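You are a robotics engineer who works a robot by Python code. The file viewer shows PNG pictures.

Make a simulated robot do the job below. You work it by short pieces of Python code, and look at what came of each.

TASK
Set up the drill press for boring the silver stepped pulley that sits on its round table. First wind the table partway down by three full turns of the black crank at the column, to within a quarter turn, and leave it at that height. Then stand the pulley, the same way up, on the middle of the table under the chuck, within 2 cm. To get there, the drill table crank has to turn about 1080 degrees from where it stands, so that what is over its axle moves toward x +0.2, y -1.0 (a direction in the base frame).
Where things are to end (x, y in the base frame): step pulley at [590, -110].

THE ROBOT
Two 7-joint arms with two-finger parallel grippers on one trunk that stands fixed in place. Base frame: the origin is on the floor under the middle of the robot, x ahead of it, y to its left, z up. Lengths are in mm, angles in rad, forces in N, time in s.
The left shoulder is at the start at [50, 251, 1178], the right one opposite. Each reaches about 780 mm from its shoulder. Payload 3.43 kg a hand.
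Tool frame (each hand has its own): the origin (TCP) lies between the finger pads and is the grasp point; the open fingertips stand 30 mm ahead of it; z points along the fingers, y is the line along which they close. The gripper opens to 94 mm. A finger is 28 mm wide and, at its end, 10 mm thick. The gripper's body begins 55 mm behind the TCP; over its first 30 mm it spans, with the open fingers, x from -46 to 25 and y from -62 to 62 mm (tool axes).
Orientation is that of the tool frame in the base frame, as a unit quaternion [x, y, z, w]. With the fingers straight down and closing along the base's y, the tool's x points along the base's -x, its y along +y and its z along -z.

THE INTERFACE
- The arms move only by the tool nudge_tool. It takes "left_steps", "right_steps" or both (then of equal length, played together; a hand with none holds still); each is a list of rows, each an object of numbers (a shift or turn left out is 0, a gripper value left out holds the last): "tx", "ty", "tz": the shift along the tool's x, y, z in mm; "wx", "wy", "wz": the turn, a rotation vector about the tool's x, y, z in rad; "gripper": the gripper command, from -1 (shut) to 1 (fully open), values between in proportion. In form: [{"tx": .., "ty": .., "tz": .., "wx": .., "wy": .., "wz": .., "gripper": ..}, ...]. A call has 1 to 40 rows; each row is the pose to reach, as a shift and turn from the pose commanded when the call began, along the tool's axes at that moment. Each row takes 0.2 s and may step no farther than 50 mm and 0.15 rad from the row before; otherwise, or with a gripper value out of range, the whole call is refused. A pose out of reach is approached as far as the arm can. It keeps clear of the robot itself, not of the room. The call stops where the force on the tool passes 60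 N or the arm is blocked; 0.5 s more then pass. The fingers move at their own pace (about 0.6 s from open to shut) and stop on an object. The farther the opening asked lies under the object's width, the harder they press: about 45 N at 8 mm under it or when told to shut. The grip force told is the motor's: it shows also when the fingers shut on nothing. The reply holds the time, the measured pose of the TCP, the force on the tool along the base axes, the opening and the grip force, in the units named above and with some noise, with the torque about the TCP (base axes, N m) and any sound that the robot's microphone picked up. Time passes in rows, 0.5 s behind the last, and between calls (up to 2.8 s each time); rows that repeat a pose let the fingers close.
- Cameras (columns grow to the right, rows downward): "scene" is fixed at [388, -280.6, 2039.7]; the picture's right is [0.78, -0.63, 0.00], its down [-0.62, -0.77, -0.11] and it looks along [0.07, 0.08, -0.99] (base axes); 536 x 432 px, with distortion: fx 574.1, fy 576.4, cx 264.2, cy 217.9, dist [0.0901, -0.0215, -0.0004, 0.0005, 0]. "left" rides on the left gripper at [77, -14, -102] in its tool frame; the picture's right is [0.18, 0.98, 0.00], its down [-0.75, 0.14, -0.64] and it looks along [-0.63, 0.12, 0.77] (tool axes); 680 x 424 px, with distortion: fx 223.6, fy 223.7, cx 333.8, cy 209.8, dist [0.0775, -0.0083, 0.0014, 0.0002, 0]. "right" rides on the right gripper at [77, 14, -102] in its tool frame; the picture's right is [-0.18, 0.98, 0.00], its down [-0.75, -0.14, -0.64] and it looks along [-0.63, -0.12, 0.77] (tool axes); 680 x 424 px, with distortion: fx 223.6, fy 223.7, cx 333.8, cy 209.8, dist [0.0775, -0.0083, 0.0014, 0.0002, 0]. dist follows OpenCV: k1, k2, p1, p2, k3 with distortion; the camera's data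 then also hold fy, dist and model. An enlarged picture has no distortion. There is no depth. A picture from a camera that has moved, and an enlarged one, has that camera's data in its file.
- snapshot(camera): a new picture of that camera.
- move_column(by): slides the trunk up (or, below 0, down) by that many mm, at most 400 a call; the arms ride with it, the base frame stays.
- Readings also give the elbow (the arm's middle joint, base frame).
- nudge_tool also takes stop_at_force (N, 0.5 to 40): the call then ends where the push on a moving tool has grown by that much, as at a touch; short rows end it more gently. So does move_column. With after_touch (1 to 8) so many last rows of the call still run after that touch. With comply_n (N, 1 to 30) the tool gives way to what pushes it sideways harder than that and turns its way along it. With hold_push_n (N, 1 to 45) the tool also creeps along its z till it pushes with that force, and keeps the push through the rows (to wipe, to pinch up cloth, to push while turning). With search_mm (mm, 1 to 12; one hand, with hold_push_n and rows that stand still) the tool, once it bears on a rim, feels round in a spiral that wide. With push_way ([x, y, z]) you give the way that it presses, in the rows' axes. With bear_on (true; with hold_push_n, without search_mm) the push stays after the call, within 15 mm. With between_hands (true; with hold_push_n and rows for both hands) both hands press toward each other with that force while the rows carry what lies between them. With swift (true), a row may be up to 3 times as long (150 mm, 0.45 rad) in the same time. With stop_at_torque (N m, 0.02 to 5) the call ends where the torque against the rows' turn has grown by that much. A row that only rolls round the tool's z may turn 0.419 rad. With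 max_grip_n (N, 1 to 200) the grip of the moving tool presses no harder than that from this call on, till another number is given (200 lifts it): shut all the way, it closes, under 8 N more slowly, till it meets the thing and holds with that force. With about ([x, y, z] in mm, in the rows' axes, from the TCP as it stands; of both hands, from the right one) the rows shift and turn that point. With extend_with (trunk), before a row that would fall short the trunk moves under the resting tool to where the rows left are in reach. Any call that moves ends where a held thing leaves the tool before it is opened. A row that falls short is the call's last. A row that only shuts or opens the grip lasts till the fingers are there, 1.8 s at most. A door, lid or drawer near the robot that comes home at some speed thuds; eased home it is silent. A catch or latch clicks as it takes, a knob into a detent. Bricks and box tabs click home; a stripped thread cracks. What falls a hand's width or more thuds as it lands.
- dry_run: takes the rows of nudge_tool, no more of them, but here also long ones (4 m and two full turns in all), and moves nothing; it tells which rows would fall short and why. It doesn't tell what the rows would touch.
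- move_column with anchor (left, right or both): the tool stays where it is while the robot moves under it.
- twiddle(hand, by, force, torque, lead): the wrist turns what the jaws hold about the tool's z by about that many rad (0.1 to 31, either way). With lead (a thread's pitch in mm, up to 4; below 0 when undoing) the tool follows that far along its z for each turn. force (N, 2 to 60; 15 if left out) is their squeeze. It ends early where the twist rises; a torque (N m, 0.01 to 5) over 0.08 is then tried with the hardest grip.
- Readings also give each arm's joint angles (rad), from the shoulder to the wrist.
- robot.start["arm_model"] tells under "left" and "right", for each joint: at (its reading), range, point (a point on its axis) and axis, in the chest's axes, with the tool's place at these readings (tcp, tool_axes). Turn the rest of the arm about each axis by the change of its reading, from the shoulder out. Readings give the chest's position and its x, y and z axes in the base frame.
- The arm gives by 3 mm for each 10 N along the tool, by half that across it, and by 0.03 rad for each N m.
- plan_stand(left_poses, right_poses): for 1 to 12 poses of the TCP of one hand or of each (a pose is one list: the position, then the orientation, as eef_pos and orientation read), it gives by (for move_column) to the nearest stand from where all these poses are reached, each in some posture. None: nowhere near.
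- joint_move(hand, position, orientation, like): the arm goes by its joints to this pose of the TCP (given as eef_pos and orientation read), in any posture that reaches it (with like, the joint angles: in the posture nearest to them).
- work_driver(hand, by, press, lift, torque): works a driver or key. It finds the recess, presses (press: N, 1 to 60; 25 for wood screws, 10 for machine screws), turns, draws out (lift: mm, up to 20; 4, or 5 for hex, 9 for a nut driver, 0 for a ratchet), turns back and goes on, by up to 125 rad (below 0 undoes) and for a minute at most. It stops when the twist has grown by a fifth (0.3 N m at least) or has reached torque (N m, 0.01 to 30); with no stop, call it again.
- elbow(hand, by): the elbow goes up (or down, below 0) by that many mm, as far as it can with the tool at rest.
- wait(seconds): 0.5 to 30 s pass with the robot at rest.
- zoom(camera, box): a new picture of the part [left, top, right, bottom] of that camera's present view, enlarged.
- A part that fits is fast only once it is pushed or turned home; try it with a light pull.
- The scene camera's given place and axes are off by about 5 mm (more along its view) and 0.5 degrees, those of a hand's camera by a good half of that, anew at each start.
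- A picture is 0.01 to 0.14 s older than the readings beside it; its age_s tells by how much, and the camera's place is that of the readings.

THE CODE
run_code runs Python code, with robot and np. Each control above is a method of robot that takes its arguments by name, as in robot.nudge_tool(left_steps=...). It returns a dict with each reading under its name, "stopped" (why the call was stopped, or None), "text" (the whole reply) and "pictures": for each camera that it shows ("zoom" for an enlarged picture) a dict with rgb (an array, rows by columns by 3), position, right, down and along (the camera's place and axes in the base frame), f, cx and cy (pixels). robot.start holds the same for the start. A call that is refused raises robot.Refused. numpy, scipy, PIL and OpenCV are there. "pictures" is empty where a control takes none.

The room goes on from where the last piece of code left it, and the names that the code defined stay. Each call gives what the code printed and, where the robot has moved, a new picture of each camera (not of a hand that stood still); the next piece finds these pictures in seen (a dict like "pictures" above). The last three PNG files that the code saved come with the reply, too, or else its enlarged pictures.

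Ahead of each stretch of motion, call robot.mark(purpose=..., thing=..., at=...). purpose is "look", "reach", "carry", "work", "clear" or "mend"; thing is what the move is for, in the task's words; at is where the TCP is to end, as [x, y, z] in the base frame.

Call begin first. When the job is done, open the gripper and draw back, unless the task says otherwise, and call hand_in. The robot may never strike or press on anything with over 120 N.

Request:
begin()

```text
The code runs in /workdir/runs/start0.
t: 0.0
left_eef_pos: [278.8, 6.8, 1390.3]
left_orientation: [0.0, 1.0, 0.0, 0.0]
left_force: [0.1, -0.1, -0.1]
left_torque: [0.0, 0.0, 0.01]
left_width: 93.9
left_grip_force: 0.1
left_joint angles: [2.667, 0.04, -1.648, 1.072, -0.531, 2.011, -1.901]
left_elbow: [187.0, 242.5, 1441.4]
right_eef_pos: [200.5, -276.0, 1367.1]
right_orientation: [0.0, 1.0, 0.001, 0.0]
right_force: [-0.4, 0.7, -0.5]
right_torque: [0.0, -0.01, 0.01]
right_width: 94.1
right_grip_force: 0.0
right_joint angles: [0.304, 2.499, 0.581, 1.742, -0.353, 2.011, -2.508]
right_elbow: [-8.8, -423.8, 1416.1]
trunk travel left (down, up): [-393.0, 38.0]
chest position: [0.8, -0.5, 1178.3]
chest axes: [[1.0, 0.0, 0.0], [0.0, 1.0, 0.0], [0.0, 0.0, 1.0]]
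at 0 s; pictures: scene, right, left
```

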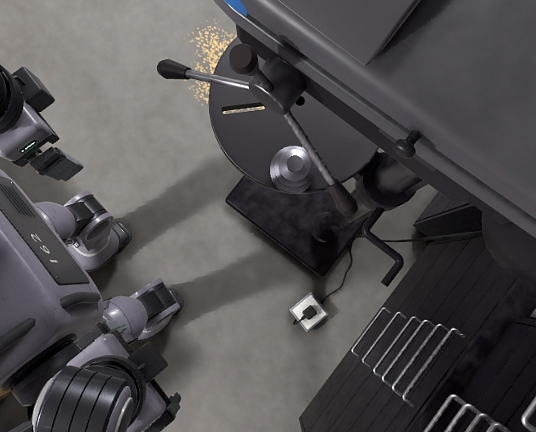

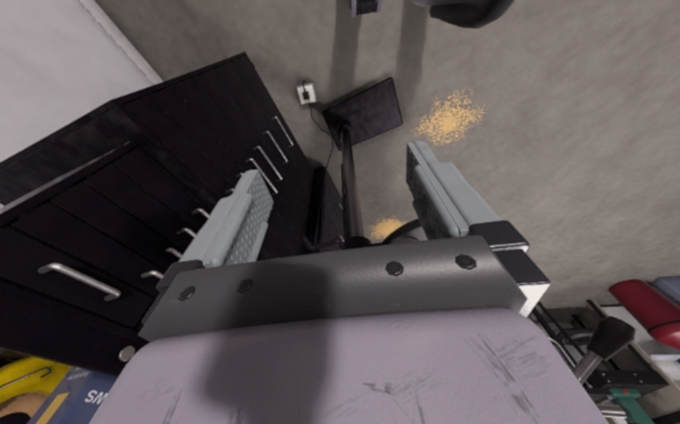

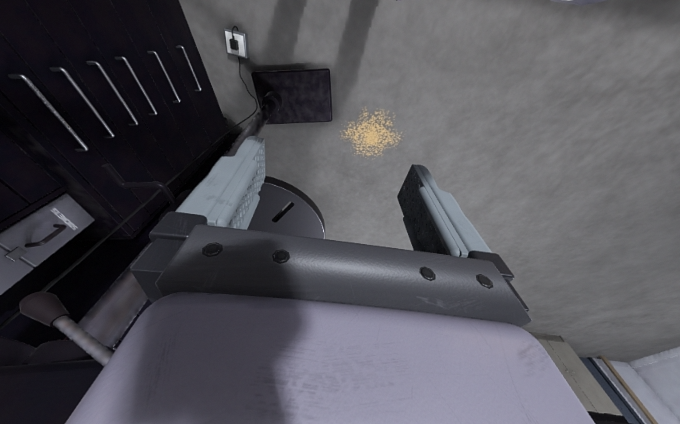

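```python
import pprint
print(robot.start.keys())
pprint.pprint(robot.start['arm_model'])
for k,p in robot.start['pictures'].items():
    print(k,{a:b for a,b in p.items() if a!='rgb'})
z1=robot.zoom(camera='scene',box=[300,160,440,300])
z2=robot.zoom(camera='scene',box=[190,60,370,220])
z3=robot.zoom(camera='scene',box=[130,0,536,340])
```

```text
dict_keys(['stopped', 'text', 't', 'left_eef_pos', 'left_orientation', 'left_force', 'left_torque', 'left_width', 'left_grip_force', 'left_joint angles', 'left_elbow', 'right_eef_pos', 'right_orientation', 'right_force', 'right_torque', 'right_width', 'right_grip_force', 'right_joint angles', 'right_elbow', 'trunk travel left (down, up)', 'chest position', 'chest axes', 'pictures', 'arm_model'])
{'left': {'at': [2.66756,
                 0.03979,
                 -1.64759,
                 1.07216,
                 -0.53041,
                 2.00992,
                 -1.90136],
          'axis': [[0.0, -1.0, 0.0],
                   [-0.8897, 0.0, 0.4565],
                   [-0.4561, -0.0398, -0.889],
                   [0.8857, 0.0766, -0.4579],
                   [-0.294, 0.8559, -0.4254],
                   [0.9458, 0.3248, 0.0],
                   [-0.0001, 0.0003, 1.0]],
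          'point': [[50.0, 186.7, 0.0],
                    [50.0, 251.1, 0.0],
                    [90.7, 254.7, 79.4],
                    [187.5, 243.0, 264.6],
                    [221.7, 174.4, 319.4],
                    [279.3, 6.8, 402.7],
                    [279.3, 6.8, 347.7]],
          'range': [[-1.15192, 2.96706],
                    [-0.40143, 2.56563],
                    [-2.56563, 2.56563],
                    [0.03491, 2.51327],
                    [-2.86234, 2.86234],
                    [-2.00713, 2.00713],
                    [-3.00197, 3.00197]],
          'slides': [False, False, False, False, False, False, False],
          'tcp': [279.3, 6.7, 212.7],
          'tool_axes': [[-1.0, -0.0003, -0.0001],
                        [-0.0003, 1.0, -0.0003],
                        [0.0001, -0.0003, -1.0]]},
 'right': {'at': [0.30439,
                  2.49949,
                  0.58119,
                  1.74271,
                  -0.35291,
                  2.00992,
                  -2.50804],
           'axis': [[0.0, -1.0, 0.0],
                    [-0.954, 0.0, -0.2997],
                    [-0.24, -0.5989, 0.764],
                    [-0.6738, 0.6693, 0.313],
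                    [0.7296, 0.5357, 0.4252],
                    [-0.5919, 0.806, 0.0002],
                    [-0.0001, 0.0002, -1.0]],
           'point': [[50.0, -186.7, 0.0],
                     [50.0, -251.1, 0.0],
                     [28.6, -304.6, 68.2],
                     [-7.4, -420.6, 238.7],
                     [57.5, -381.5, 294.8],
                     [200.3, -276.6, 378.1],
                     [200.3, -276.6, 323.1]],
           'range': [[-1.15192, 2.96706],
                     [-0.40143, 2.56563],
                     [-2.56563, 2.56563],
                     [0.03491, 2.51327],
                     [-2.86234, 2.86234],
                     [-2.00713, 2.00713],
                     [-3.00197, 3.00197]],
           'slides': [False, False, False, False, False, False, False],
           'tcp': [200.3, -276.6, 188.1],
           'tool_axes': [[-1.0, 0.0001, 0.0001],
                         [0.0001, 1.0, 0.0002],
                         [-0.0001, 0.0002, -1.0]]}}
scene {'position': array([ 388. , -280.6, 2039.7]), 'right': array([ 0.7787, -0.6274,  0.    ]), 'down': array([-0.6239, -0.7744, -0.1053]), 'along': array([ 0.0661,  0.082 , -0.9944]), 'f': 574.1, 'cx': 264.2, 'cy': 217.9, 'fy': 576.4, 'dist': array([ 0.0901, -0.0215, -0.0004,  0.0005,  0.    ]), 'model': 'radial', 'age_s': 0.045}
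right {'position': array([ 123.4, -261.7, 1468.1]), 'right': array([0.1837, 0.983 , 0.001 ]), 'down': array([ 0.7538, -0.1415,  0.6417]), 'along': array([ 0.6309, -0.1172, -0.767 ]), 'f': 223.6, 'cx': 333.8, 'cy': 209.8, 'fy': 223.7, 'dist': array([ 0.0775, -0.0083,  0.0014,  0.0002,  0.    ]), 'model': 'radial', 'age_s': 0.04}
left {'position': array([ 202.3,   -6.9, 1493.1]), 'right': array([-0.1843,  0.9829, -0.0013]), 'down': array([0.7528, 0.142 , 0.6427]), 'along': array([ 0.6318,  0.1174, -0.7661]), 'f': 223.6, 'cx': 333.8, 'cy': 209.8, 'fy': 223.7, 'dist': array([ 0.0775, -0.0083,  0.0014,  0.0002,  0.    ]), 'model': 'radial', 'age_s': 0.038}
at 0 s; pictures: 002_zoom.png, 003_zoom.png, 004_zoom.png
```

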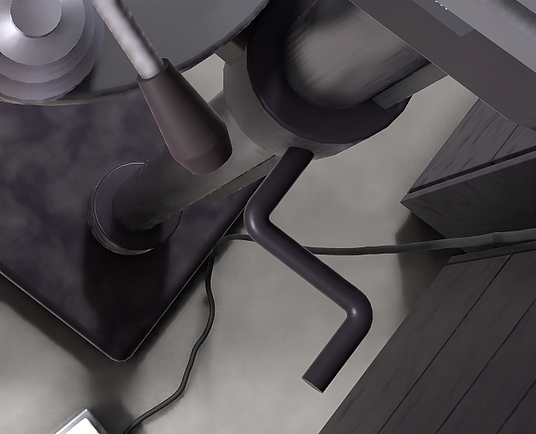

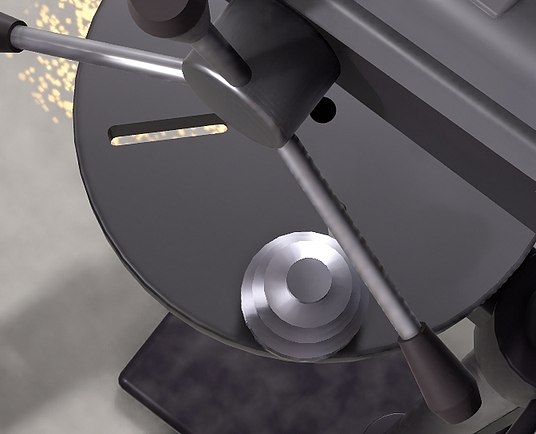

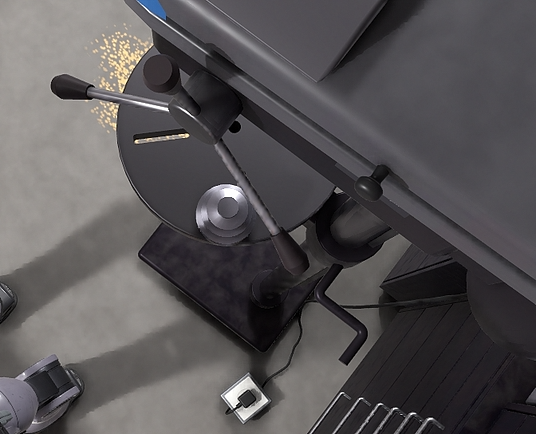

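```python
import cv2
from PIL import Image
from scipy.spatial.transform import Rotation as Rot
def ray(p,u,v):
    f=p['f']; fy=p.get('fy',f)
    if p.get('dist') is not None:
        K=np.array([[f,0,p['cx']],[0,fy,p['cy']],[0,0,1.]])
        x,y=cv2.undistortPointsIter(np.array([[[u,v]]],float),K,np.array(p['dist'],float),None,None,(3,100,1e-9))[0,0]
    else:
        x=(u-p['cx'])/f;y=(v-p['cy'])/fy
    d=x*np.array(p['right'])+y*np.array(p['down'])+np.array(p['along'])
    return np.array(p['position'],float),d/np.linalg.norm(d)
def atz(p,u,v,z):
    o,d=ray(p,u,v); return o+d*(z-o[2])/d[2]
def tri(*rs):
    A=np.zeros((3,3));b=np.zeros(3)
    for o,d in rs:
        M=np.eye(3)-np.outer(d,d);A+=M;b+=M@o
    x=np.linalg.solve(A,b)
    return x,[float(np.linalg.norm(np.cross(x-o,d))) for o,d in rs]
def proj(p,X):
    X=np.atleast_2d(X).astype(float)-np.array(p['position'])
    z=X@np.array(p['along']);x=X@np.array(p['right'])/z;y=X@np.array(p['down'])/z
    if p.get('dist') is not None:
        k1,k2,p1,p2,k3=p['dist'];r2=x*x+y*y;rad=1+k1*r2+k2*r2*r2+k3*r2**3
        x,y=x*rad+2*p1*x*y+p2*(r2+2*x*x),y*rad+p1*(r2+2*y*y)+2*p2*x*y
    return np.stack([p['f']*x+p['cx'],p.get('fy',p['f'])*y+p['cy']],1)
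np.set_printoptions(precision=3,suppress=True,linewidth=150)
print({a:b for a,b in z1['pictures']['zoom'].items() if a!='rgb'})
l1=robot.zoom(camera='left',box=[80,140,200,215])['pictures']['zoom']
l2=robot.zoom(camera='left',box=[220,160,360,250])['pictures']['zoom']
r1=robot.zoom(camera='right',box=[290,160,450,260])['pictures']['zoom']
def save(p,name,g=1.0,s=1):
    im=(255*(p['rgb']/255.)**g).astype(np.uint8)
    if s!=1: im=cv2.resize(im,None,fx=s,fy=s,interpolation=cv2.INTER_CUBIC)
    Image.fromarray(im).save(name)
save(l1,'l1.png',0.5);save(l2,'l2.png',0.7);save(r1,'r1.png',0.6)
```

```text
{'position': array([ 388. , -280.6, 2039.7]), 'right': array([ 0.779, -0.627,  0.   ]), 'down': array([-0.624, -0.774, -0.105]), 'along': array([ 0.066,  0.082, -0.994]), 'f': 1789.9, 'cx': -59.5, 'cy': 179.5, 'age_s': 0.045}
at 0 s; pictures: l1.png, l2.png, r1.png
```

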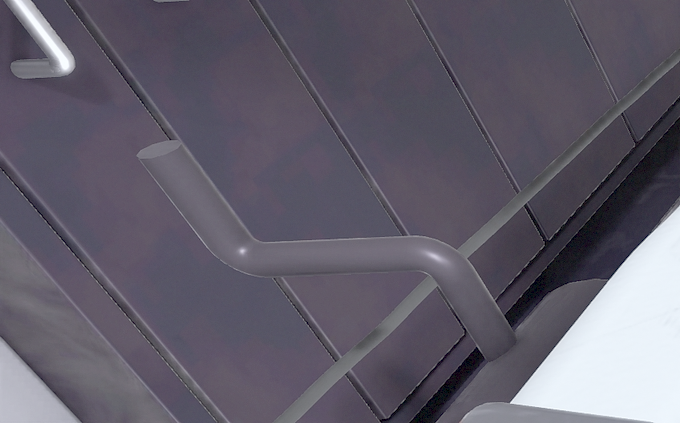

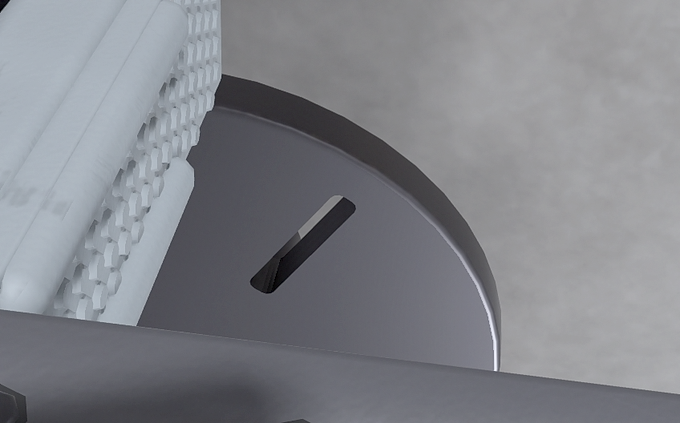

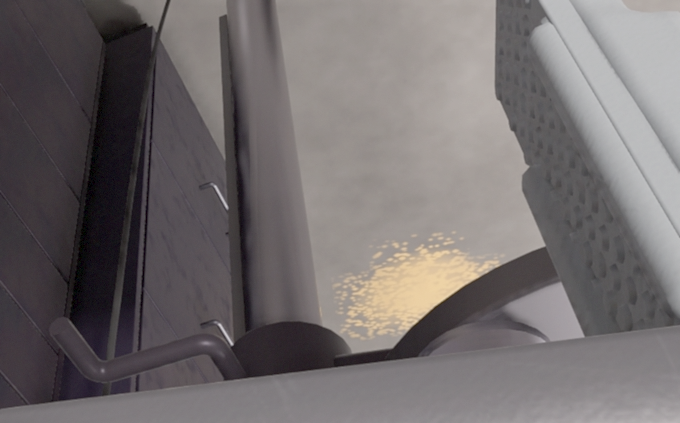

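```python
s1=z1['pictures']['zoom'];s2=z2['pictures']['zoom'];s3=z3['pictures']['zoom']
pts={'tip':[(313,385),(159,149),(60,325)],'b1':[(365,312),(238,262),(99,375)],'b2':[(250,215),(443,250),(213,340)],'base':[(301,153),(501,351),(236,377)]}
C={}
for k,v in pts.items():
    rs=[ray(p,*uv) for p,uv in zip((s1,l1,r1),v)]
    C[k],e=tri(*rs);print(k,C[k],e, tri(rs[0],rs[1])[0],tri(rs[0],rs[2])[0],tri(rs[1],rs[2])[0])
print(C['tip']-C['b1'],C['b1']-C['b2'],np.linalg.norm(C['b1']-C['b2']),C['b2']-C['base'])
# slot
print(tri(ray(s2,108,133),ray(l2,256,288)),tri(ray(s2,228,119),ray(l2,350,201)))
print(tri(ray(s2,108,133),ray(l2,350,201)),tri(ray(s2,228,119),ray(l2,256,288)))
for z in (900,950,1000,1050): print(z,atz(s2,323,109,z),atz(s2,302,299,z))
```

```text
tip [ 534.454 -419.366 1059.841] [7.705442165591222, 7.1898788613728755, 1.1430169669123598] [ 534.357 -418.778 1059.624] [ 540.053 -418.595 1055.575] [ 523.614 -416.104 1068.574]
b1 [ 581.753 -406.513 1062.834] [7.493810201034979, 7.123193895296125, 0.7045183601868028] [ 581.676 -406.121 1062.774] [ 587.516 -405.434 1058.533] [ 569.568 -403.161 1071.894]
b2 [ 567.158 -328.385 1057.389] [9.19438679250597, 8.894658184524143, 1.7542568055756742] [ 567.031 -327.804 1056.348] [ 573.924 -326.321 1053.101] [ 553.95  -327.102 1067.374]
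base [ 614.066 -319.746 1054.142] [7.802438082892958, 5.287780885557325, 2.977819860271835] [ 612.758 -317.489 1059.014] [ 619.612 -318.03  1046.992] [ 607.336 -321.278 1058.072]
[-47.299 -12.853  -2.993] [ 14.594 -78.128   5.445] 79.66586574819246 [-46.908  -8.639   3.247]
(array([ 490.377,  -55.025, 1206.841]), [9.172321954935002, 9.172321954935033]) (array([ 583.302,  -42.541, 1029.578]), [3.8503745433481793, 3.8503745433481016])
(array([ 501.37 ,  -31.738, 1132.279]), [6.562740235872967, 6.562740235873038]) (array([ 561.121,  -70.556, 1133.403]), [7.398767122026867, 7.39876712202685])
900 [670.367 -46.417 900.   ] [ 567.635 -147.842  900.   ]
950 [657.979 -56.691 950.   ] [ 559.754 -153.667  950.   ]
1000 [ 645.591  -66.965 1000.   ] [ 551.874 -159.491 1000.   ]
1050 [ 633.204  -77.239 1050.   ] [ 543.993 -165.315 1050.   ]
at 0 s; pictures: none, as the robot has not moved
```

```python
s4=robot.zoom(camera='scene',box=[210,165,420,345])['pictures']['zoom']
l4=robot.zoom(camera='left',box=[170,20,345,130])['pictures']['zoom']
r4=robot.zoom(camera='right',box=[255,65,415,165])['pictures']['zoom']
save(s4,'s4.png',0.6,2);save(l4,'l4.png',0.6,1.5);save(r4,'r4.png',0.6,1.5)
```

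```text
at 0 s; pictures: s4.png, l4.png, r4.png
```

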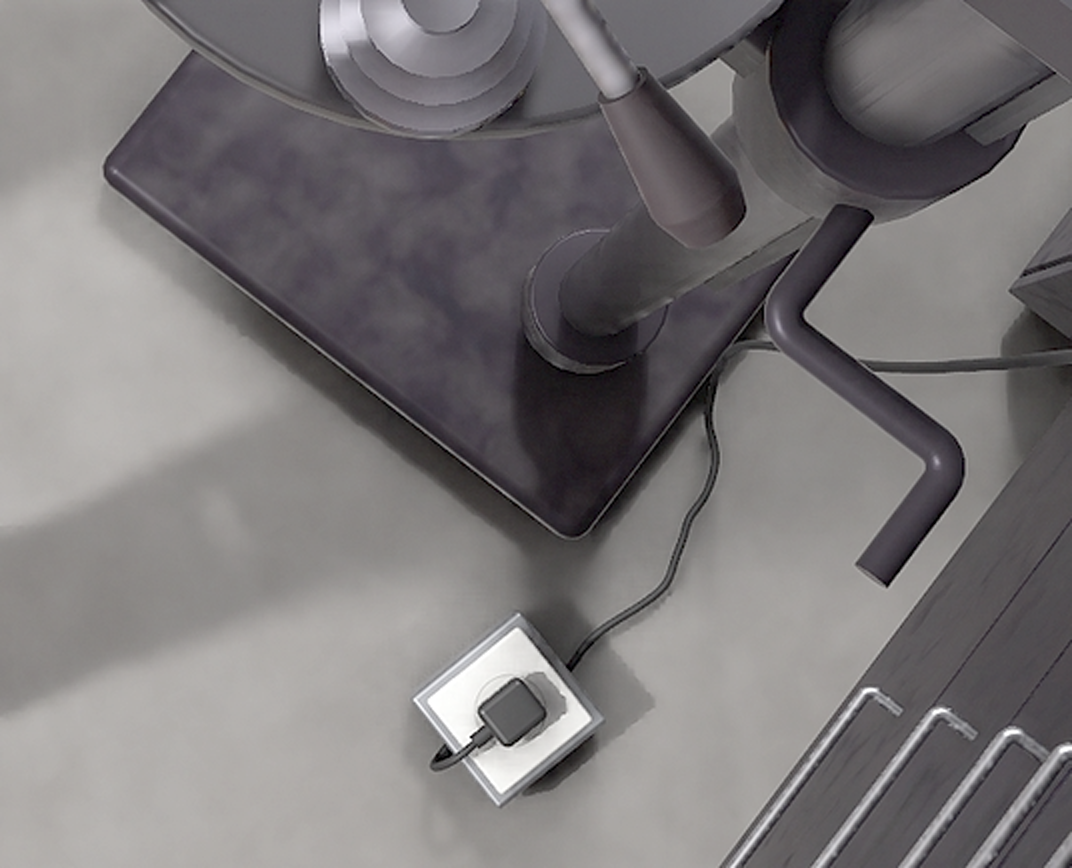

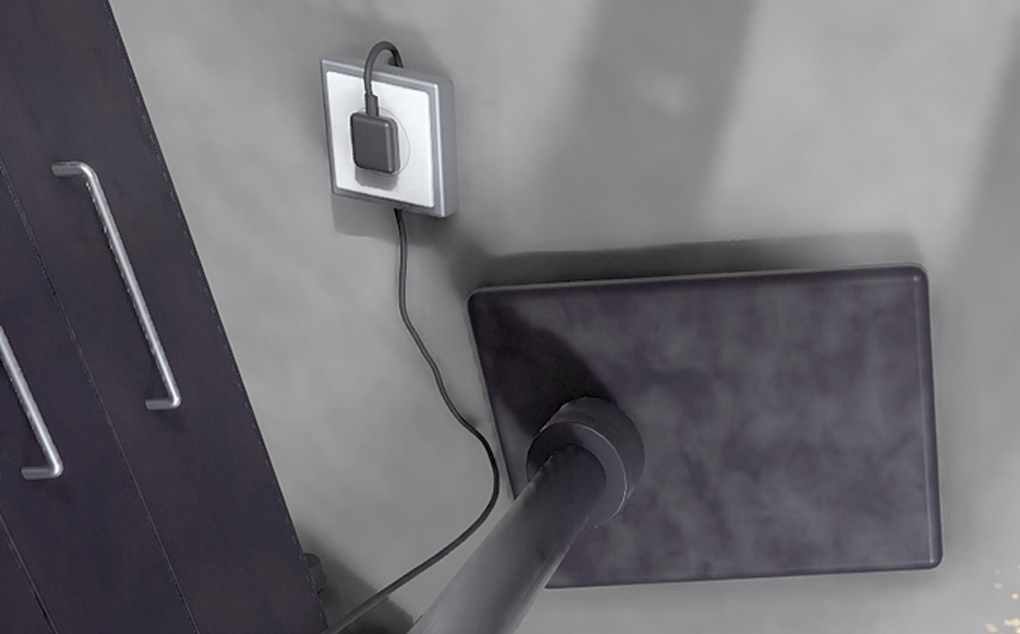

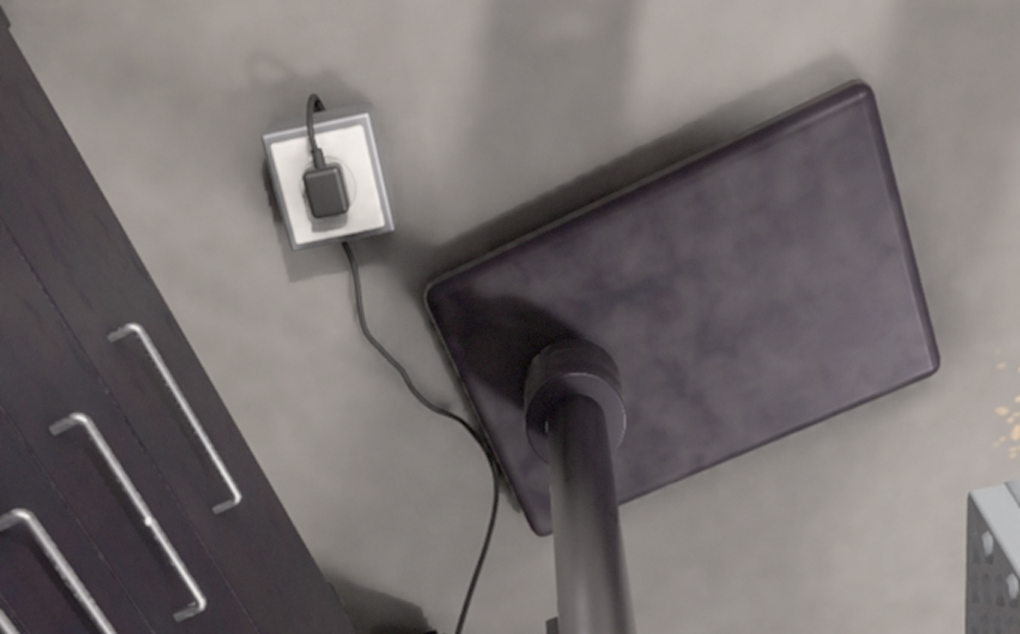

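```python
from scipy.optimize import least_squares
def sc(uv,s): return ((uv[0]+.5)/s-.5,(uv[1]+.5)/s-.5)
OBS=[] # name, cam, pic, uv, sigma(px)
def add(n,cam,p,uv,s=1,sig=1.5): OBS.append((n,cam,p,sc(uv,s),sig))
for n,a,b,c in [('A',(413,698),(439,84),(369,112)),('B',(520,613),(444,216),(394,230)),('C',(605,720),(331,194),(292,250)),('D',(500,806),(320,59),(263,135)),
   ('h1',(900,711),(147,404),(214,511)),('h2',(975,735),(23,473),(176,617))]:
    add(n,'scene',s4,a,2,1);add(n,'left',l4,b,1.5,1);add(n,'right',r4,c,1.5,1)
for k,v in pts.items():
    for cam,p,uv in zip(('scene','left','right'),(s1,l1,r1),v): add(k,cam,p,uv,1,1.2 if k=='tip' else 4)
add('so','scene',s2,(108,134),1,2);add('so','left',l2,(350,201),1,2);add('si','scene',s2,(228,120),1,2);add('si','left',l2,(256,288),1,2)
def corr(p,e):
    R=np.stack([p['right'],p['down'],p['along']],1)
    R2=R@Rot.from_rotvec(e[3:]).as_matrix()
    q=dict(p);q['position']=np.array(p['position'])+R@e[:3];q['right'],q['down'],q['along']=R2.T
    return q
cams=['scene','left','right']
def bundle():
    names=sorted({o[0] for o in OBS})
    X0=[tri(*[ray(o[2],*o[3]) for o in OBS if o[0]==n])[0] for n in names]
    pri=np.r_[3,3,6,[.0055]*3,[2]*3,[.0033]*3,[2]*3,[.0033]*3]
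    def res(x):
        E=(x[:18]*pri).reshape(3,6);X=x[18:].reshape(-1,3);r=list(x[:18])
        for n,cam,p,uv,sig in OBS:
            r+=list((proj(corr(p,E[cams.index(cam)]),X[names.index(n)])[0]-uv)/sig)
        return np.array(r)
    s=least_squares(res,np.r_[np.zeros(18),np.ravel(X0)])
    cov=np.linalg.inv(s.jac.T@s.jac);sd=np.sqrt(np.diag(cov))[18:].reshape(-1,3)
    E=dict(zip(cams,(s.x[:18]*pri).reshape(3,6)));P=dict(zip(names,s.x[18:].reshape(-1,3)))
    print('cost',s.cost,'prior',s.x[:18]);
    for n,d in zip(names,sd): print(n,P[n],d)
    print(np.round(s.fun[18:],1))
    return E,P
E,P=bundle()
for z in (1120,1140,1160): print(atz(corr(s2,E['scene']),323,109,z))
save(robot.start['pictures']['scene'],'a.png',0.6,2);save(robot.start['pictures']['right'],'b.png',0.6,2);save(robot.start['pictures']['left'],'c.png',0.6,2)
```

```text
cost 9.030770720182261 prior [-0.     0.345  0.404 -1.923 -0.853  0.083  0.188  0.661  0.048 -1.146  0.142 -0.104 -0.181 -0.401 -0.036  0.082  0.041 -0.057]
A [ 368.402 -425.933   41.229] [ 4.711  5.749 25.858]
B [ 465.732 -426.459   43.81 ] [ 5.834  5.7   25.232]
C [ 464.711 -521.857   51.46 ] [ 5.781  6.897 24.745]
D [ 368.437 -522.183   47.069] [ 4.701  6.999 25.348]
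b1 [ 575.296 -405.821 1067.872] [4.264 3.388 5.006]
b2 [ 559.984 -328.467 1062.699] [4.169 2.889 5.057]
base [ 606.489 -318.979 1061.608] [4.568 2.87  5.119]
h1 [ 602.234 -605.064  279.11 ] [ 6.631  6.983 17.968]
h2 [ 602.568 -605.702  470.8  ] [ 5.964  6.27  13.687]
si [ 551.746  -73.624 1142.067] [3.982 1.975 4.243]
so [ 492.618  -35.456 1142.078] [3.712 2.001 4.552]
tip [ 528.774 -418.841 1064.258] [3.526 3.001 4.394]
[-0.2  0.3  0.   0.4 -0.1 -0.2 -0.1 -0.3 -0.3  0.3 -0.2 -0.4  0.3  0.   0.2 -0.7  0.3  0.6 -0.3  0.4  0.4 -0.  -0.3  0.5  0.1  0.  -0.3  0.4  0.3
 -0.6 -0.1 -0.   0.1  0.  -0.1  0.1 -0.1 -0.4 -0.1  0.2 -0.3 -0.4 -0.  -0.2 -0.  -0.1 -0.2  0.1 -0.1  0.8  0.2  0.7  0.1 -0.5  0.6 -0.3 -0.1 -1.5
  0.9  1.4 -0.  -0.1 -0.1 -0.1  0.1  0.6  0.4  0.3]
[ 604.496  -98.236 1120.   ]
[ 599.765 -102.226 1140.   ]
[ 595.033 -106.216 1160.   ]
at 0 s; pictures: a.png, b.png, c.png
```

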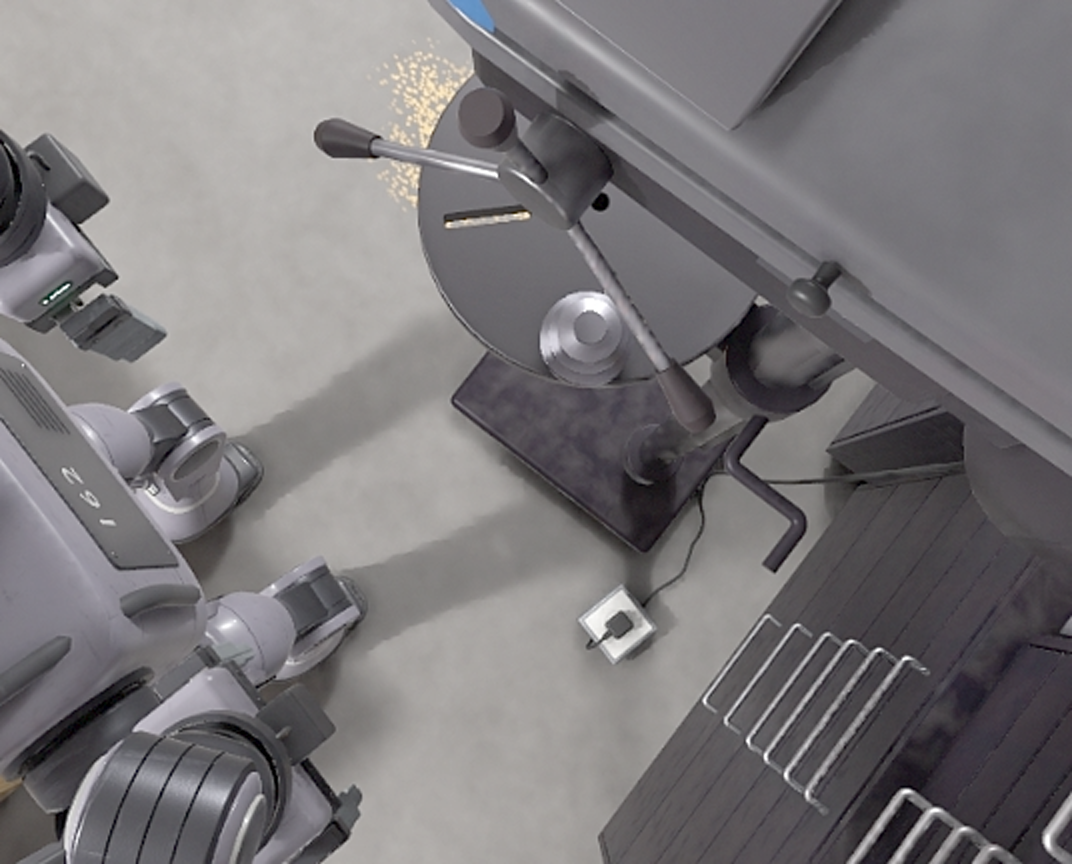

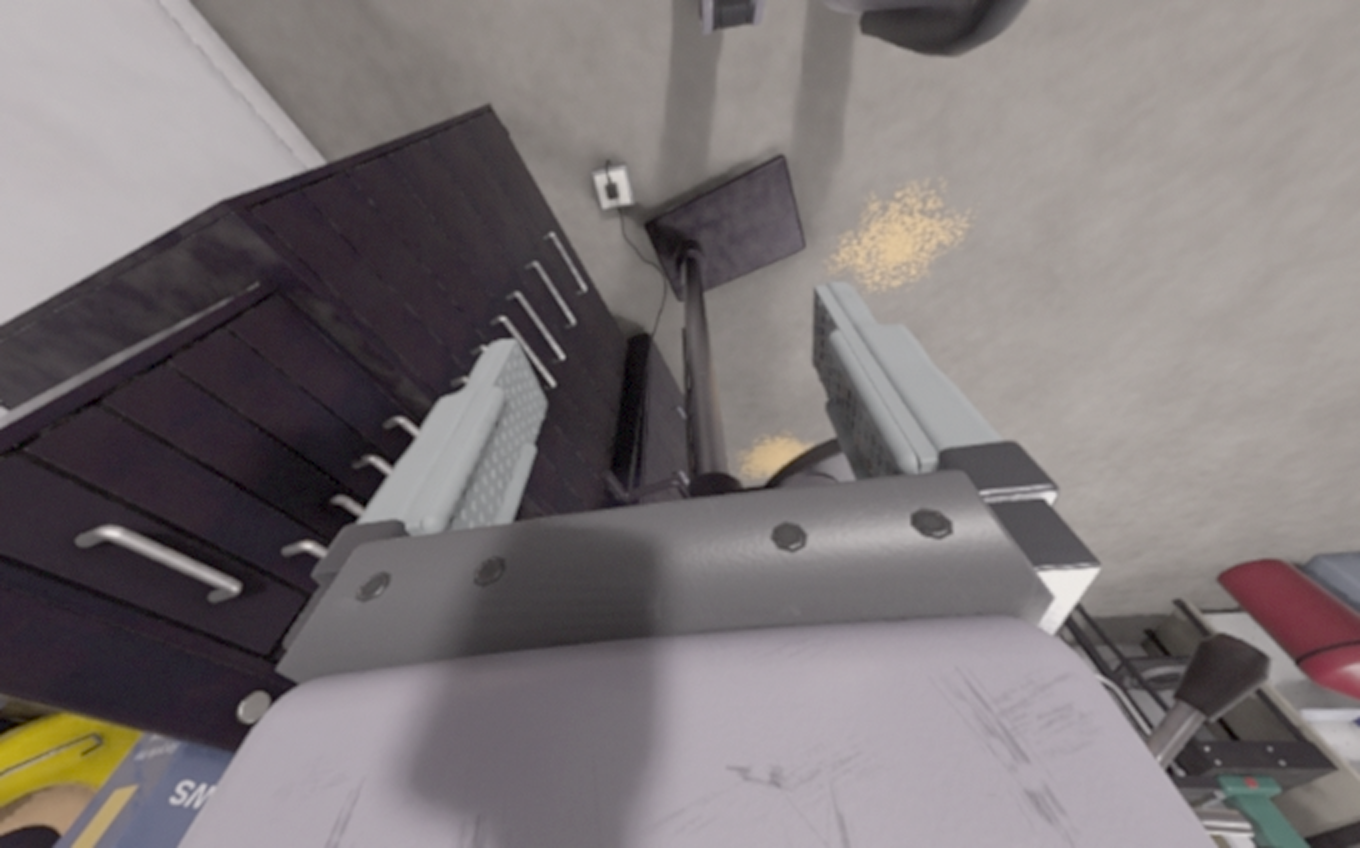

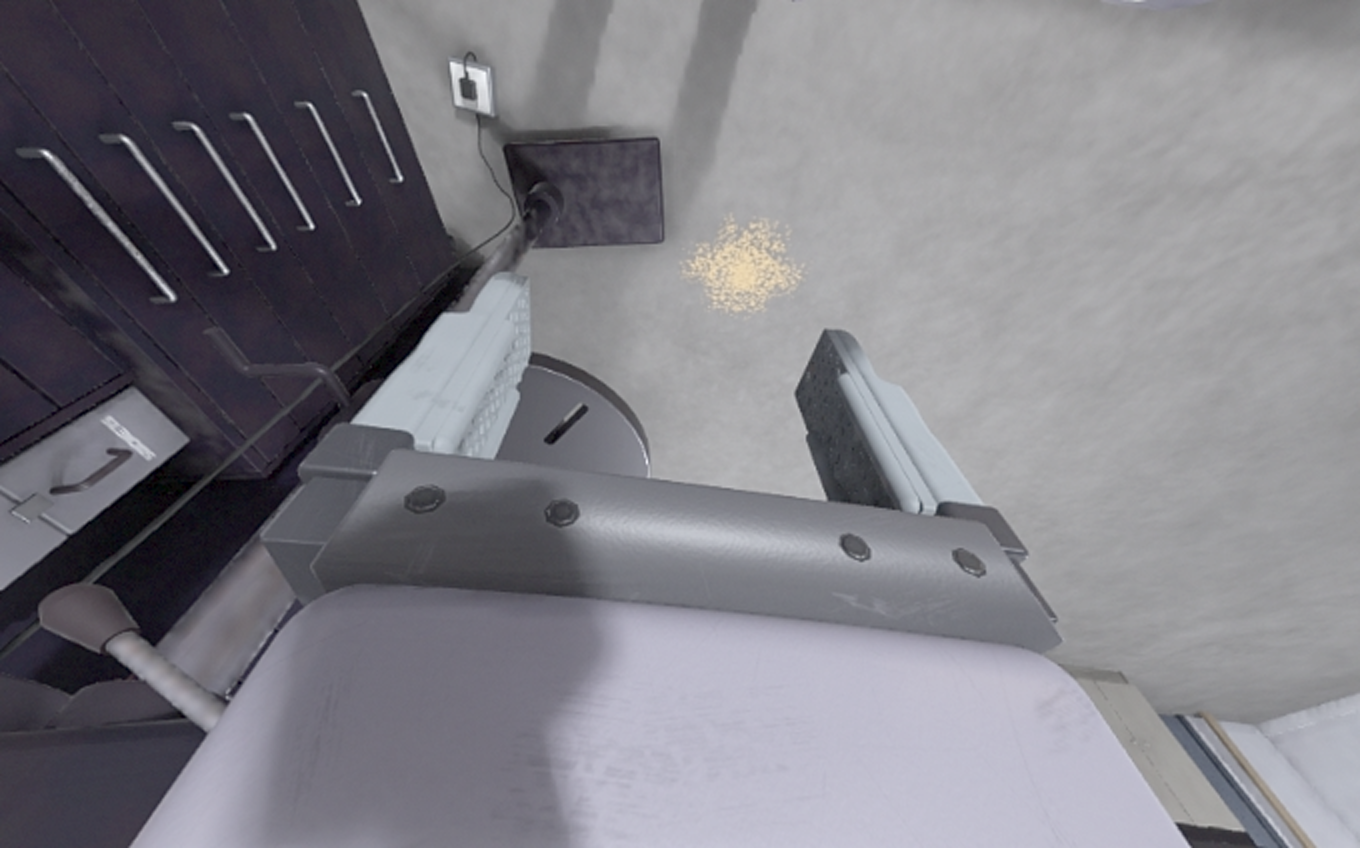

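```python
S=lambda p:corr(p,E['scene']);L=lambda p:corr(p,E['left']);Rr=lambda p:corr(p,E['right'])
def circ(Q):
    Q=np.array(Q)[:,:2];A=np.c_[2*Q,np.ones(len(Q))];s=np.linalg.lstsq(A,(Q**2).sum(1),rcond=None)[0]
    r=np.sqrt(s[2]+s[0]**2+s[1]**2);return s[:2],r,np.linalg.norm(Q-s[:2],axis=1)-r
Q=[atz(S(s2),u,v,1142) for u,v in [(102,2),(79,65),(74,125),(90,200),(140,282),(200,327),(262,352),(380,350),(470,313),(530,252)]]
print(circ(Q))
Q2=[atz(L(l2),u,v,1142) for u,v in [(215,104),(280,120),(350,152),(410,196),(460,252),(490,310),(498,365)]]
print(circ(Q2));print(circ(Q+Q2))
c,r,_=circ(Q+Q2)
for z in (1125,1120,1115,1110):
    print(z,[round(np.linalg.norm(atz(L(l2),u,v,z)[:2]-c),1) for u,v in [(223,74),(290,91),(370,133),(440,190),(480,250)]],[round(np.linalg.norm(atz(Rr(r1),u,v,z)[:2]-c),1) for u,v in [(400,340),(440,300),(490,270),(545,247)]])
sp,lp,rp=[robot.start['pictures'][k] for k in cams]
print('knob1',tri(ray(S(sp),692/2,410/2),ray(L(lp),65/2,608/2)))
print('knob2',tri(ray(S(sp),332/2,137/2),ray(Rr(rp),1235/2,660/2)))
print('cab corner',atz(Rr(rp),490/2,105/2,0),atz(S(sp),300,420,0))
AM=robot.start['arm_model']
def fk(hand,q,chest=np.array([0.8,-0.5,1178.3])):
    m=AM[hand];R=np.eye(3);t=np.zeros(3);pts=[]
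    for i in range(7):
        p=np.array(m['point'][i]);a=np.array(m['axis'][i]);a=a/np.linalg.norm(a)
        pts.append(R@p+t+chest)
        Ri=Rot.from_rotvec(a*(q[i]-m['at'][i])).as_matrix()
        t=R@(p-Ri@p)+t;R=R@Ri
    return R@np.array(m['tcp'])+t+chest,R@np.array(m['tool_axes']).T,np.array(pts)
a=np.array([0.98,0.2,0]);a/=np.linalg.norm(a);up=np.array([0,0,1.]);b=np.cross(up,a)
def frame(z,x):
    z=np.array(z,float);z/=np.linalg.norm(z);x=np.array(x,float);x=x-z*(x@z);x/=np.linalg.norm(x);return np.stack([x,np.cross(z,x),z],1)
def rows_from(p0,R0,poses):
    out=[]
    for ps in poses:
        t=R0.T@(ps[0]-p0);w=Rot.from_matrix(R0.T@ps[1]).as_rotvec()
        d=dict(zip(('tx','ty','tz','wx','wy','wz'),map(float,np.r_[t,w])))
        if len(ps)>2 and ps[2] is not None:d['gripper']=float(ps[2])
        out.append(d)
    return out
p0=np.array(robot.start['right_eef_pos']);R0=Rot.from_quat(robot.start['right_orientation']).as_matrix()
for nm,x in (('up',up),('down',-up),('right',-b),('left',b)):
    r=robot.dry_run(right_steps=rows_from(p0,R0,[(P['tip']-90*a,frame(a,x))]))
    print(nm,r['text'],[k for k in r])
```

```text
(array([ 597.805, -103.825]), np.float64(144.91024897890145), array([ 0.016, -0.087, -0.113, -0.328,  0.697,  0.098,  0.418, -1.405,  0.367,  0.327]))
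(array([ 597.947, -102.691]), np.float64(145.61797075481408), array([-0.745,  0.626,  0.772, -0.147, -0.723, -0.222,  0.432]))
(array([ 598.212, -103.16 ]), np.float64(145.58085784254735), array([-1.096, -1.006, -0.841, -0.812,  0.487,  0.053,  0.472, -1.3  ,  0.384,  0.18 , -0.406,  1.038,  1.257,  0.392, -0.15 ,  0.348,  0.966]))
1125 [np.float64(148.3), np.float64(149.7), np.float64(148.6), np.float64(148.5), np.float64(147.2)] [np.float64(146.2), np.float64(148.4), np.float64(147.9), np.float64(147.3)]
1120 [np.float64(144.9), np.float64(146.2), np.float64(145.3), np.float64(145.9), np.float64(145.4)] [np.float64(142.5), np.float64(143.8), np.float64(142.9), np.float64(142.1)]
1115 [np.float64(141.5), np.float64(142.7), np.float64(142.0), np.float64(143.2), np.float64(143.8)] [np.float64(138.8), np.float64(139.3), np.float64(137.9), np.float64(136.9)]
1110 [np.float64(138.1), np.float64(139.2), np.float64(138.7), np.float64(140.7), np.float64(142.3)] [np.float64(135.4), np.float64(134.9), np.float64(132.9), np.float64(131.8)]
knob1 (array([ 509.969, -279.12 , 1355.964]), [1.7490657424197618, 1.749065742419896])
knob2 (array([ 447.432,   -8.218, 1345.365]), [0.3922646076102705, 0.3922646076101879])
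cab corner [ 185.154 -746.305    0.   ] [ 163.74 -738.33    0.  ]
up every row is in reach ['stopped', 'text', 'every row is in reach', 'pictures']
down every row is in reach ['stopped', 'text', 'every row is in reach', 'pictures']
right right hand would fall short: row 1 (row 1: joint 4 at its end (1 is at the shoulder); short by 209.0 mm and 1.1 rad; another posture of the arm reaches the last pose; with extend_with the robot looks for a place from which the rows are in reach) ['stopped', 'text', 'right hand would fall short', 'pictures']
left every row is in reach ['stopped', 'text', 'every row is in reach', 'pictures']
at 0 s; pictures: scene
```

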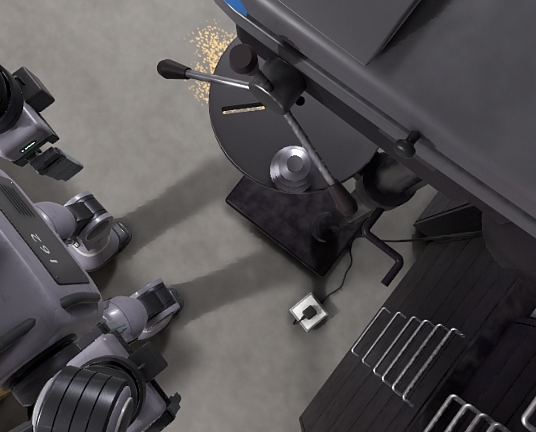

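```python
rng=np.array(AM['right']['range'])
def ik(p,R,q0,hand='right',chest=np.array([0.8,-0.5,1178.3]),wq=0.5,qref=None):
    qref=q0 if qref is None else qref
    def res(q):
        t,Rq,_=fk(hand,q,chest)
        return np.r_[t-p,200*Rot.from_matrix(R.T@Rq).as_rotvec(),wq*(q-qref)]
    s=least_squares(res,np.clip(q0,rng[:,0]+1e-3,rng[:,1]-1e-3),bounds=(rng[:,0],rng[:,1]))
    return s.x,np.linalg.norm(s.fun[:6])
q0=np.array(robot.start['right_joint angles'])
print(fk('right',np.zeros(7)))
rs=np.random.RandomState(0)
for nm,x in (('up',up),('down',-up)):
    print(nm)
    for i in range(10):
        qi=q0 if i==0 else (np.array([0,0.3,0,1.5,0,0,0]) if i==1 else rs.uniform(rng[:,0],rng[:,1]))
        q,e=ik(P['tip']-90*a,frame(a,x),qi)
        if e<1: print(q,fk('right',q)[2][3])
```

```text
(array([  50.901, -251.592,  402.701]), array([[-1.,  0.,  0.],
       [ 0.,  1., -0.],
       [-0., -0., -1.]]), array([[  50.8  , -187.2  , 1178.3  ],
       [  50.8  , -251.6  , 1178.3  ],
       [  50.824, -251.562, 1089.017],
       [  70.86 , -251.54 ,  880.64 ],
       [  50.936, -251.536,  788.493],
       [  50.882, -251.576,  592.701],
       [  50.885, -251.564,  537.701]]))
up
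[ 2.371  2.077 -2.522  2.113  0.065 -0.012 -2.051] [ -30.953 -517.582 1070.723]
[-0.482  0.809  0.569  2.113 -1.693  0.315 -0.463] [ -25.808 -474.344  995.218]
[-0.383  0.698  0.581  2.113 -1.72   0.45  -0.512] [ -16.273 -451.236  966.996]
[ 1.598  1.823 -2.017  2.113  1.704  0.376  2.799] [  -5.735 -544.353 1168.147]
[-0.85   1.114  0.653  2.113  1.775  0.063  2.558] [ -29.054 -524.128 1086.898]
[ 0.907 -0.258  1.442  2.113  0.69  -1.92   1.852] [ 283.148 -194.952  999.956]
[-0.767  1.062  0.618  2.113  0.347 -0.013 -2.334] [ -31.021 -517.174 1069.77 ]
[-0.776  1.068  0.621  2.113 -0.273 -0.012 -1.71 ] [ -30.85  -518.02  1071.733]
[-0.804  1.087  0.632  2.113 -1.153 -0.029 -0.817] [ -30.237 -520.527 1077.733]
[ 0.231  1.874 -0.9    2.113 -1.348 -0.731 -0.221] [  46.061 -540.415 1252.917]
down
[ 2.392  2.091 -2.53   2.113 -2.135  0.022 -3.002] [ -31.311 -515.556 1066.106]
[-0.762  1.059  0.616  2.113  0.594 -0.015  0.558] [ -31.109 -516.731 1068.761]
[ 0.623 -0.187  1.206  2.113  0.899 -1.709 -1.077] [ 229.281 -214.482  942.146]
[-0.761  1.058  0.616  2.113 -2.486  0.015 -2.646] [ -31.119 -516.629 1068.52 ]
[ 2.967  1.113  2.491  2.113  1.861  0.944 -0.147] [  87.438 -523.927 1294.476]
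[ 0.205  1.88  -0.882  2.113 -1.345 -0.742  2.923] [  47.879 -539.879 1255.053]
[-0.488  0.815  0.569  2.113  1.449 -0.307 -0.459] [ -26.267 -475.657  997.021]
[-0.75   1.05   0.612  2.113 -2.135  0.022 -3.002] [ -31.306 -515.507 1065.987]
[-0.797  1.082  0.63   2.113  2.097  0.024 -0.929] [ -30.407 -519.892 1076.186]
at 0 s; pictures: none, as the robot has not moved
```

```python
Rc=frame(a,up)
c0=P['b2']-46*a
for qref in ([-0.2,0.5,0.6,2.1,-1.75,0.7,-0.55],[0.23,1.87,-0.9,2.11,-1.35,-0.73,-0.22]):
    qref=np.array(qref);q=qref
    for th in np.arange(0,2*np.pi,np.pi/4):
        p=c0+80*(-b*np.cos(th)-up*np.sin(th))
        q,e=ik(p,Rc,q,qref=qref);print(round(th,2),q,round(e,2),fk('right',q)[2][3])
pre=P['tip']-75*a
qg,e=ik(pre,Rc,np.array([-0.2,0.5,0.6,2.1,-1.75,0.7,-0.55]));print(pre,qg)
for s in np.linspace(0,1,11):
    t,R,ps=fk('right',q0+(qg-q0)*s);print(t,R[:,2],ps[3],ps[5])
print(robot.dry_run(right_steps=rows_from(p0,R0,[(pre,Rc)]))['text'])
```

```text
0.0 [ 0.11   0.497  0.369  1.891 -2.003  0.668 -0.531] 0.0 [  97.774 -399.692  923.613]
0.79 [ 0.02   0.399  0.325  1.863 -1.943  0.56  -0.71 ] 0.0 [  75.295 -373.143  906.951]
1.57 [-0.036  0.24   0.262  1.95  -2.104  0.527 -0.703] 0.0 [  59.779 -327.343  889.881]
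2.36 [-0.025  0.041  0.225  2.106 -2.384  0.643 -0.598] 0.0 [  62.81  -268.111  880.665]
3.14 [ 0.075 -0.029  0.194  2.245 -2.6    0.837 -0.429] 0.0 [  92.666 -246.803  882.957]
3.93 [ 0.232  0.116  0.218  2.277 -2.611  0.999 -0.24 ] 0.0 [ 137.602 -290.394  895.522]
4.71 [ 0.293  0.343  0.297  2.179 -2.426  0.984 -0.179] 0.0 [ 149.436 -357.228  917.308]
5.5 [ 0.22   0.487  0.362  2.019 -2.196  0.829 -0.302] 0.0 [ 125.807 -397.135  928.908]
0.0 [ 0.496  1.47  -0.824  1.891 -1.106 -0.347 -0.629] 0.0 [  84.052 -546.251 1145.444]
0.79 [ 0.454  1.363 -0.913  1.863 -1.206 -0.459 -0.639] 0.0 [  95.563 -539.592 1114.571]
1.57 [ 0.485  1.264 -1.018  1.95  -1.048 -0.584 -0.904] 0.0 [ 109.539 -530.234 1089.323]
2.36 [ 0.599  1.208 -1.112  2.106 -0.792 -0.712 -1.209] 0.01 [ 127.155 -523.517 1082.199]
3.14 [ 0.769  1.223 -1.139  2.245 -0.504 -0.788 -1.431] 0.01 [ 139.356 -525.191 1098.863]
3.93 [ 0.892  1.327 -1.068  2.278 -0.246 -0.712 -1.537] 0.01 [ 126.19  -536.172 1129.929]
4.71 [ 0.84   1.458 -0.935  2.18  -0.173 -0.498 -1.504] 0.01 [  95.671 -545.546 1154.082]
5.5 [ 0.638  1.519 -0.817  2.02  -0.559 -0.323 -1.107] 0.01 [  79.735 -548.098 1162.307]
[ 455.289 -433.838 1064.258] [-0.172  0.518  0.582  2.082 -1.824  0.677 -0.568]
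[ 201.095 -277.352 1366.479] [-0.001  0.    -1.   ] [  -6.479 -421.223 1416.942] [ 201.256 -277.407 1556.479]
[ 244.51  -305.833 1344.107] [ 0.114  0.139 -0.984] [  14.627 -466.101 1382.465] [ 222.75  -332.206 1531.006]
[ 287.275 -329.497 1317.88 ] [ 0.229  0.273 -0.935] [  33.975 -502.586 1338.692] [ 243.763 -381.24  1495.445]
[ 327.846 -348.872 1288.884] [ 0.343  0.391 -0.854] [  50.059 -529.249 1287.447] [ 262.716 -423.104 1451.205]
[ 364.865 -364.79  1258.099] [ 0.456  0.484 -0.747] [  61.684 -545.047 1230.959] [ 278.285 -456.737 1400.049]
[ 397.146 -378.245 1226.296] [ 0.567  0.543 -0.619] [  68.046 -549.362 1171.744] [ 289.458 -481.446 1343.994]
[ 423.645 -390.223 1193.993] [ 0.674  0.562 -0.48 ] [  68.78  -542.025 1112.477] [ 295.58  -496.908 1285.194]
[ 443.441 -401.526 1161.481] [ 0.774  0.535 -0.338] [  63.984 -523.323 1055.844] [ 296.37  -503.161 1225.829]
[ 455.723 -412.622 1128.906] [ 0.862  0.463 -0.206] [  54.207 -493.988 1004.406] [ 291.905 -500.576 1167.993]
[ 459.823 -423.537 1096.404] [ 0.933  0.349 -0.09 ] [  40.414 -455.167  960.458] [ 282.595 -489.829 1113.595]
[ 455.289 -433.838 1064.258] [0.98 0.2  0.  ] [  23.915 -408.381  925.912] [ 269.129 -471.848 1064.279]
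right hand would fall short: row 1 (row 1: joint 3 at its end (1 is at the shoulder); short by 5.0 mm and 0.035 rad; another posture of the arm reaches the last pose; with extend_with the robot looks for a place from which the rows are in reach)
at 0 s; pictures: scene
```

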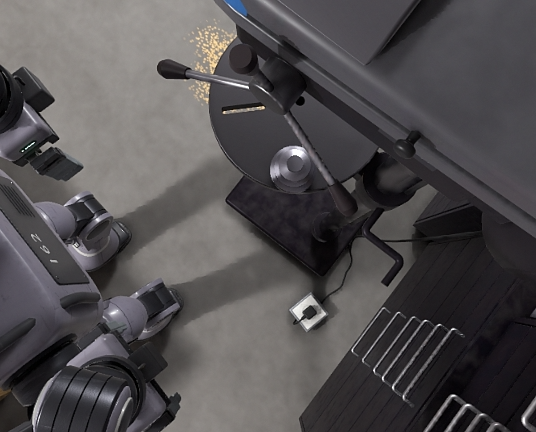

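```python
robot.mark(purpose='reach',thing='drill table crank',at=[float(v) for v in P['tip']])
st=robot.joint_move(hand='right',position=[float(v) for v in pre],orientation=[float(v) for v in Rot.from_matrix(Rc).as_quat()],like=[float(v) for v in qg])
print(st['text'])
cp,cR=pre.copy(),Rc.copy()
```

```text
t: 3.4
left_eef_pos: [278.8, 6.7, 1390.3]
left_orientation: [0.0, 1.0, 0.0, 0.0]
left_force: [-0.2, -0.8, 1.0]
left_torque: [0.0, 0.02, 0.0]
left_width: 93.9
left_grip_force: 0.1
left_joint angles: [2.667, 0.04, -1.648, 1.075, -0.531, 2.007, -1.901]
left_elbow: [189.1, 245.2, 1442.2]
right_eef_pos: [453.9, -432.6, 1064.6]
right_orientation: [0.704, 0.073, 0.703, -0.071]
right_force: [0.1, -0.2, 0.3]
right_torque: [-0.05, -0.01, 0.0]
right_width: 94.1
right_grip_force: 0.1
right_joint angles: [-0.827, 1.199, 0.602, 2.08, -1.236, -0.124, -0.681]
right_elbow: [-13.0, -532.4, 1102.2]
trunk travel left (down, up): [-393.0, 38.0]
chest position: [0.1, -0.1, 1178.7]
chest axes: [[1.0, 0.0, 0.0], [0.0, 1.0, 0.0], [0.0, 0.0, 1.0]]
at 3 s; pictures: scene, right
```

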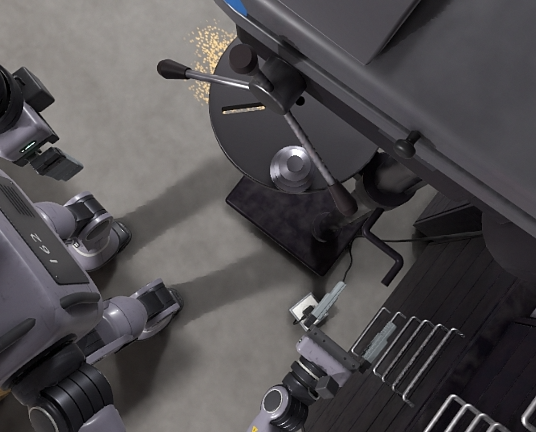

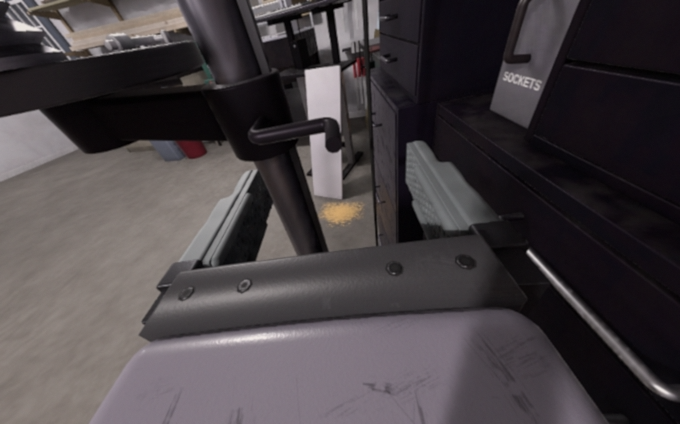

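```python
seenA=dict(seen)
r5=robot.zoom(camera='right',box=[235,95,355,170])['pictures']['zoom']
r6=robot.zoom(camera='right',box=[0,0,220,137])['pictures']['zoom']
s5=robot.zoom(camera='scene',box=[280,260,430,380])['pictures']['zoom']
save(r5,'r5.png',0.5,2);save(r6,'r6.png',0.6,2);save(s5,'s5.png',0.7,2)
```

```text
at 3 s; pictures: r5.png, r6.png, s5.png
```

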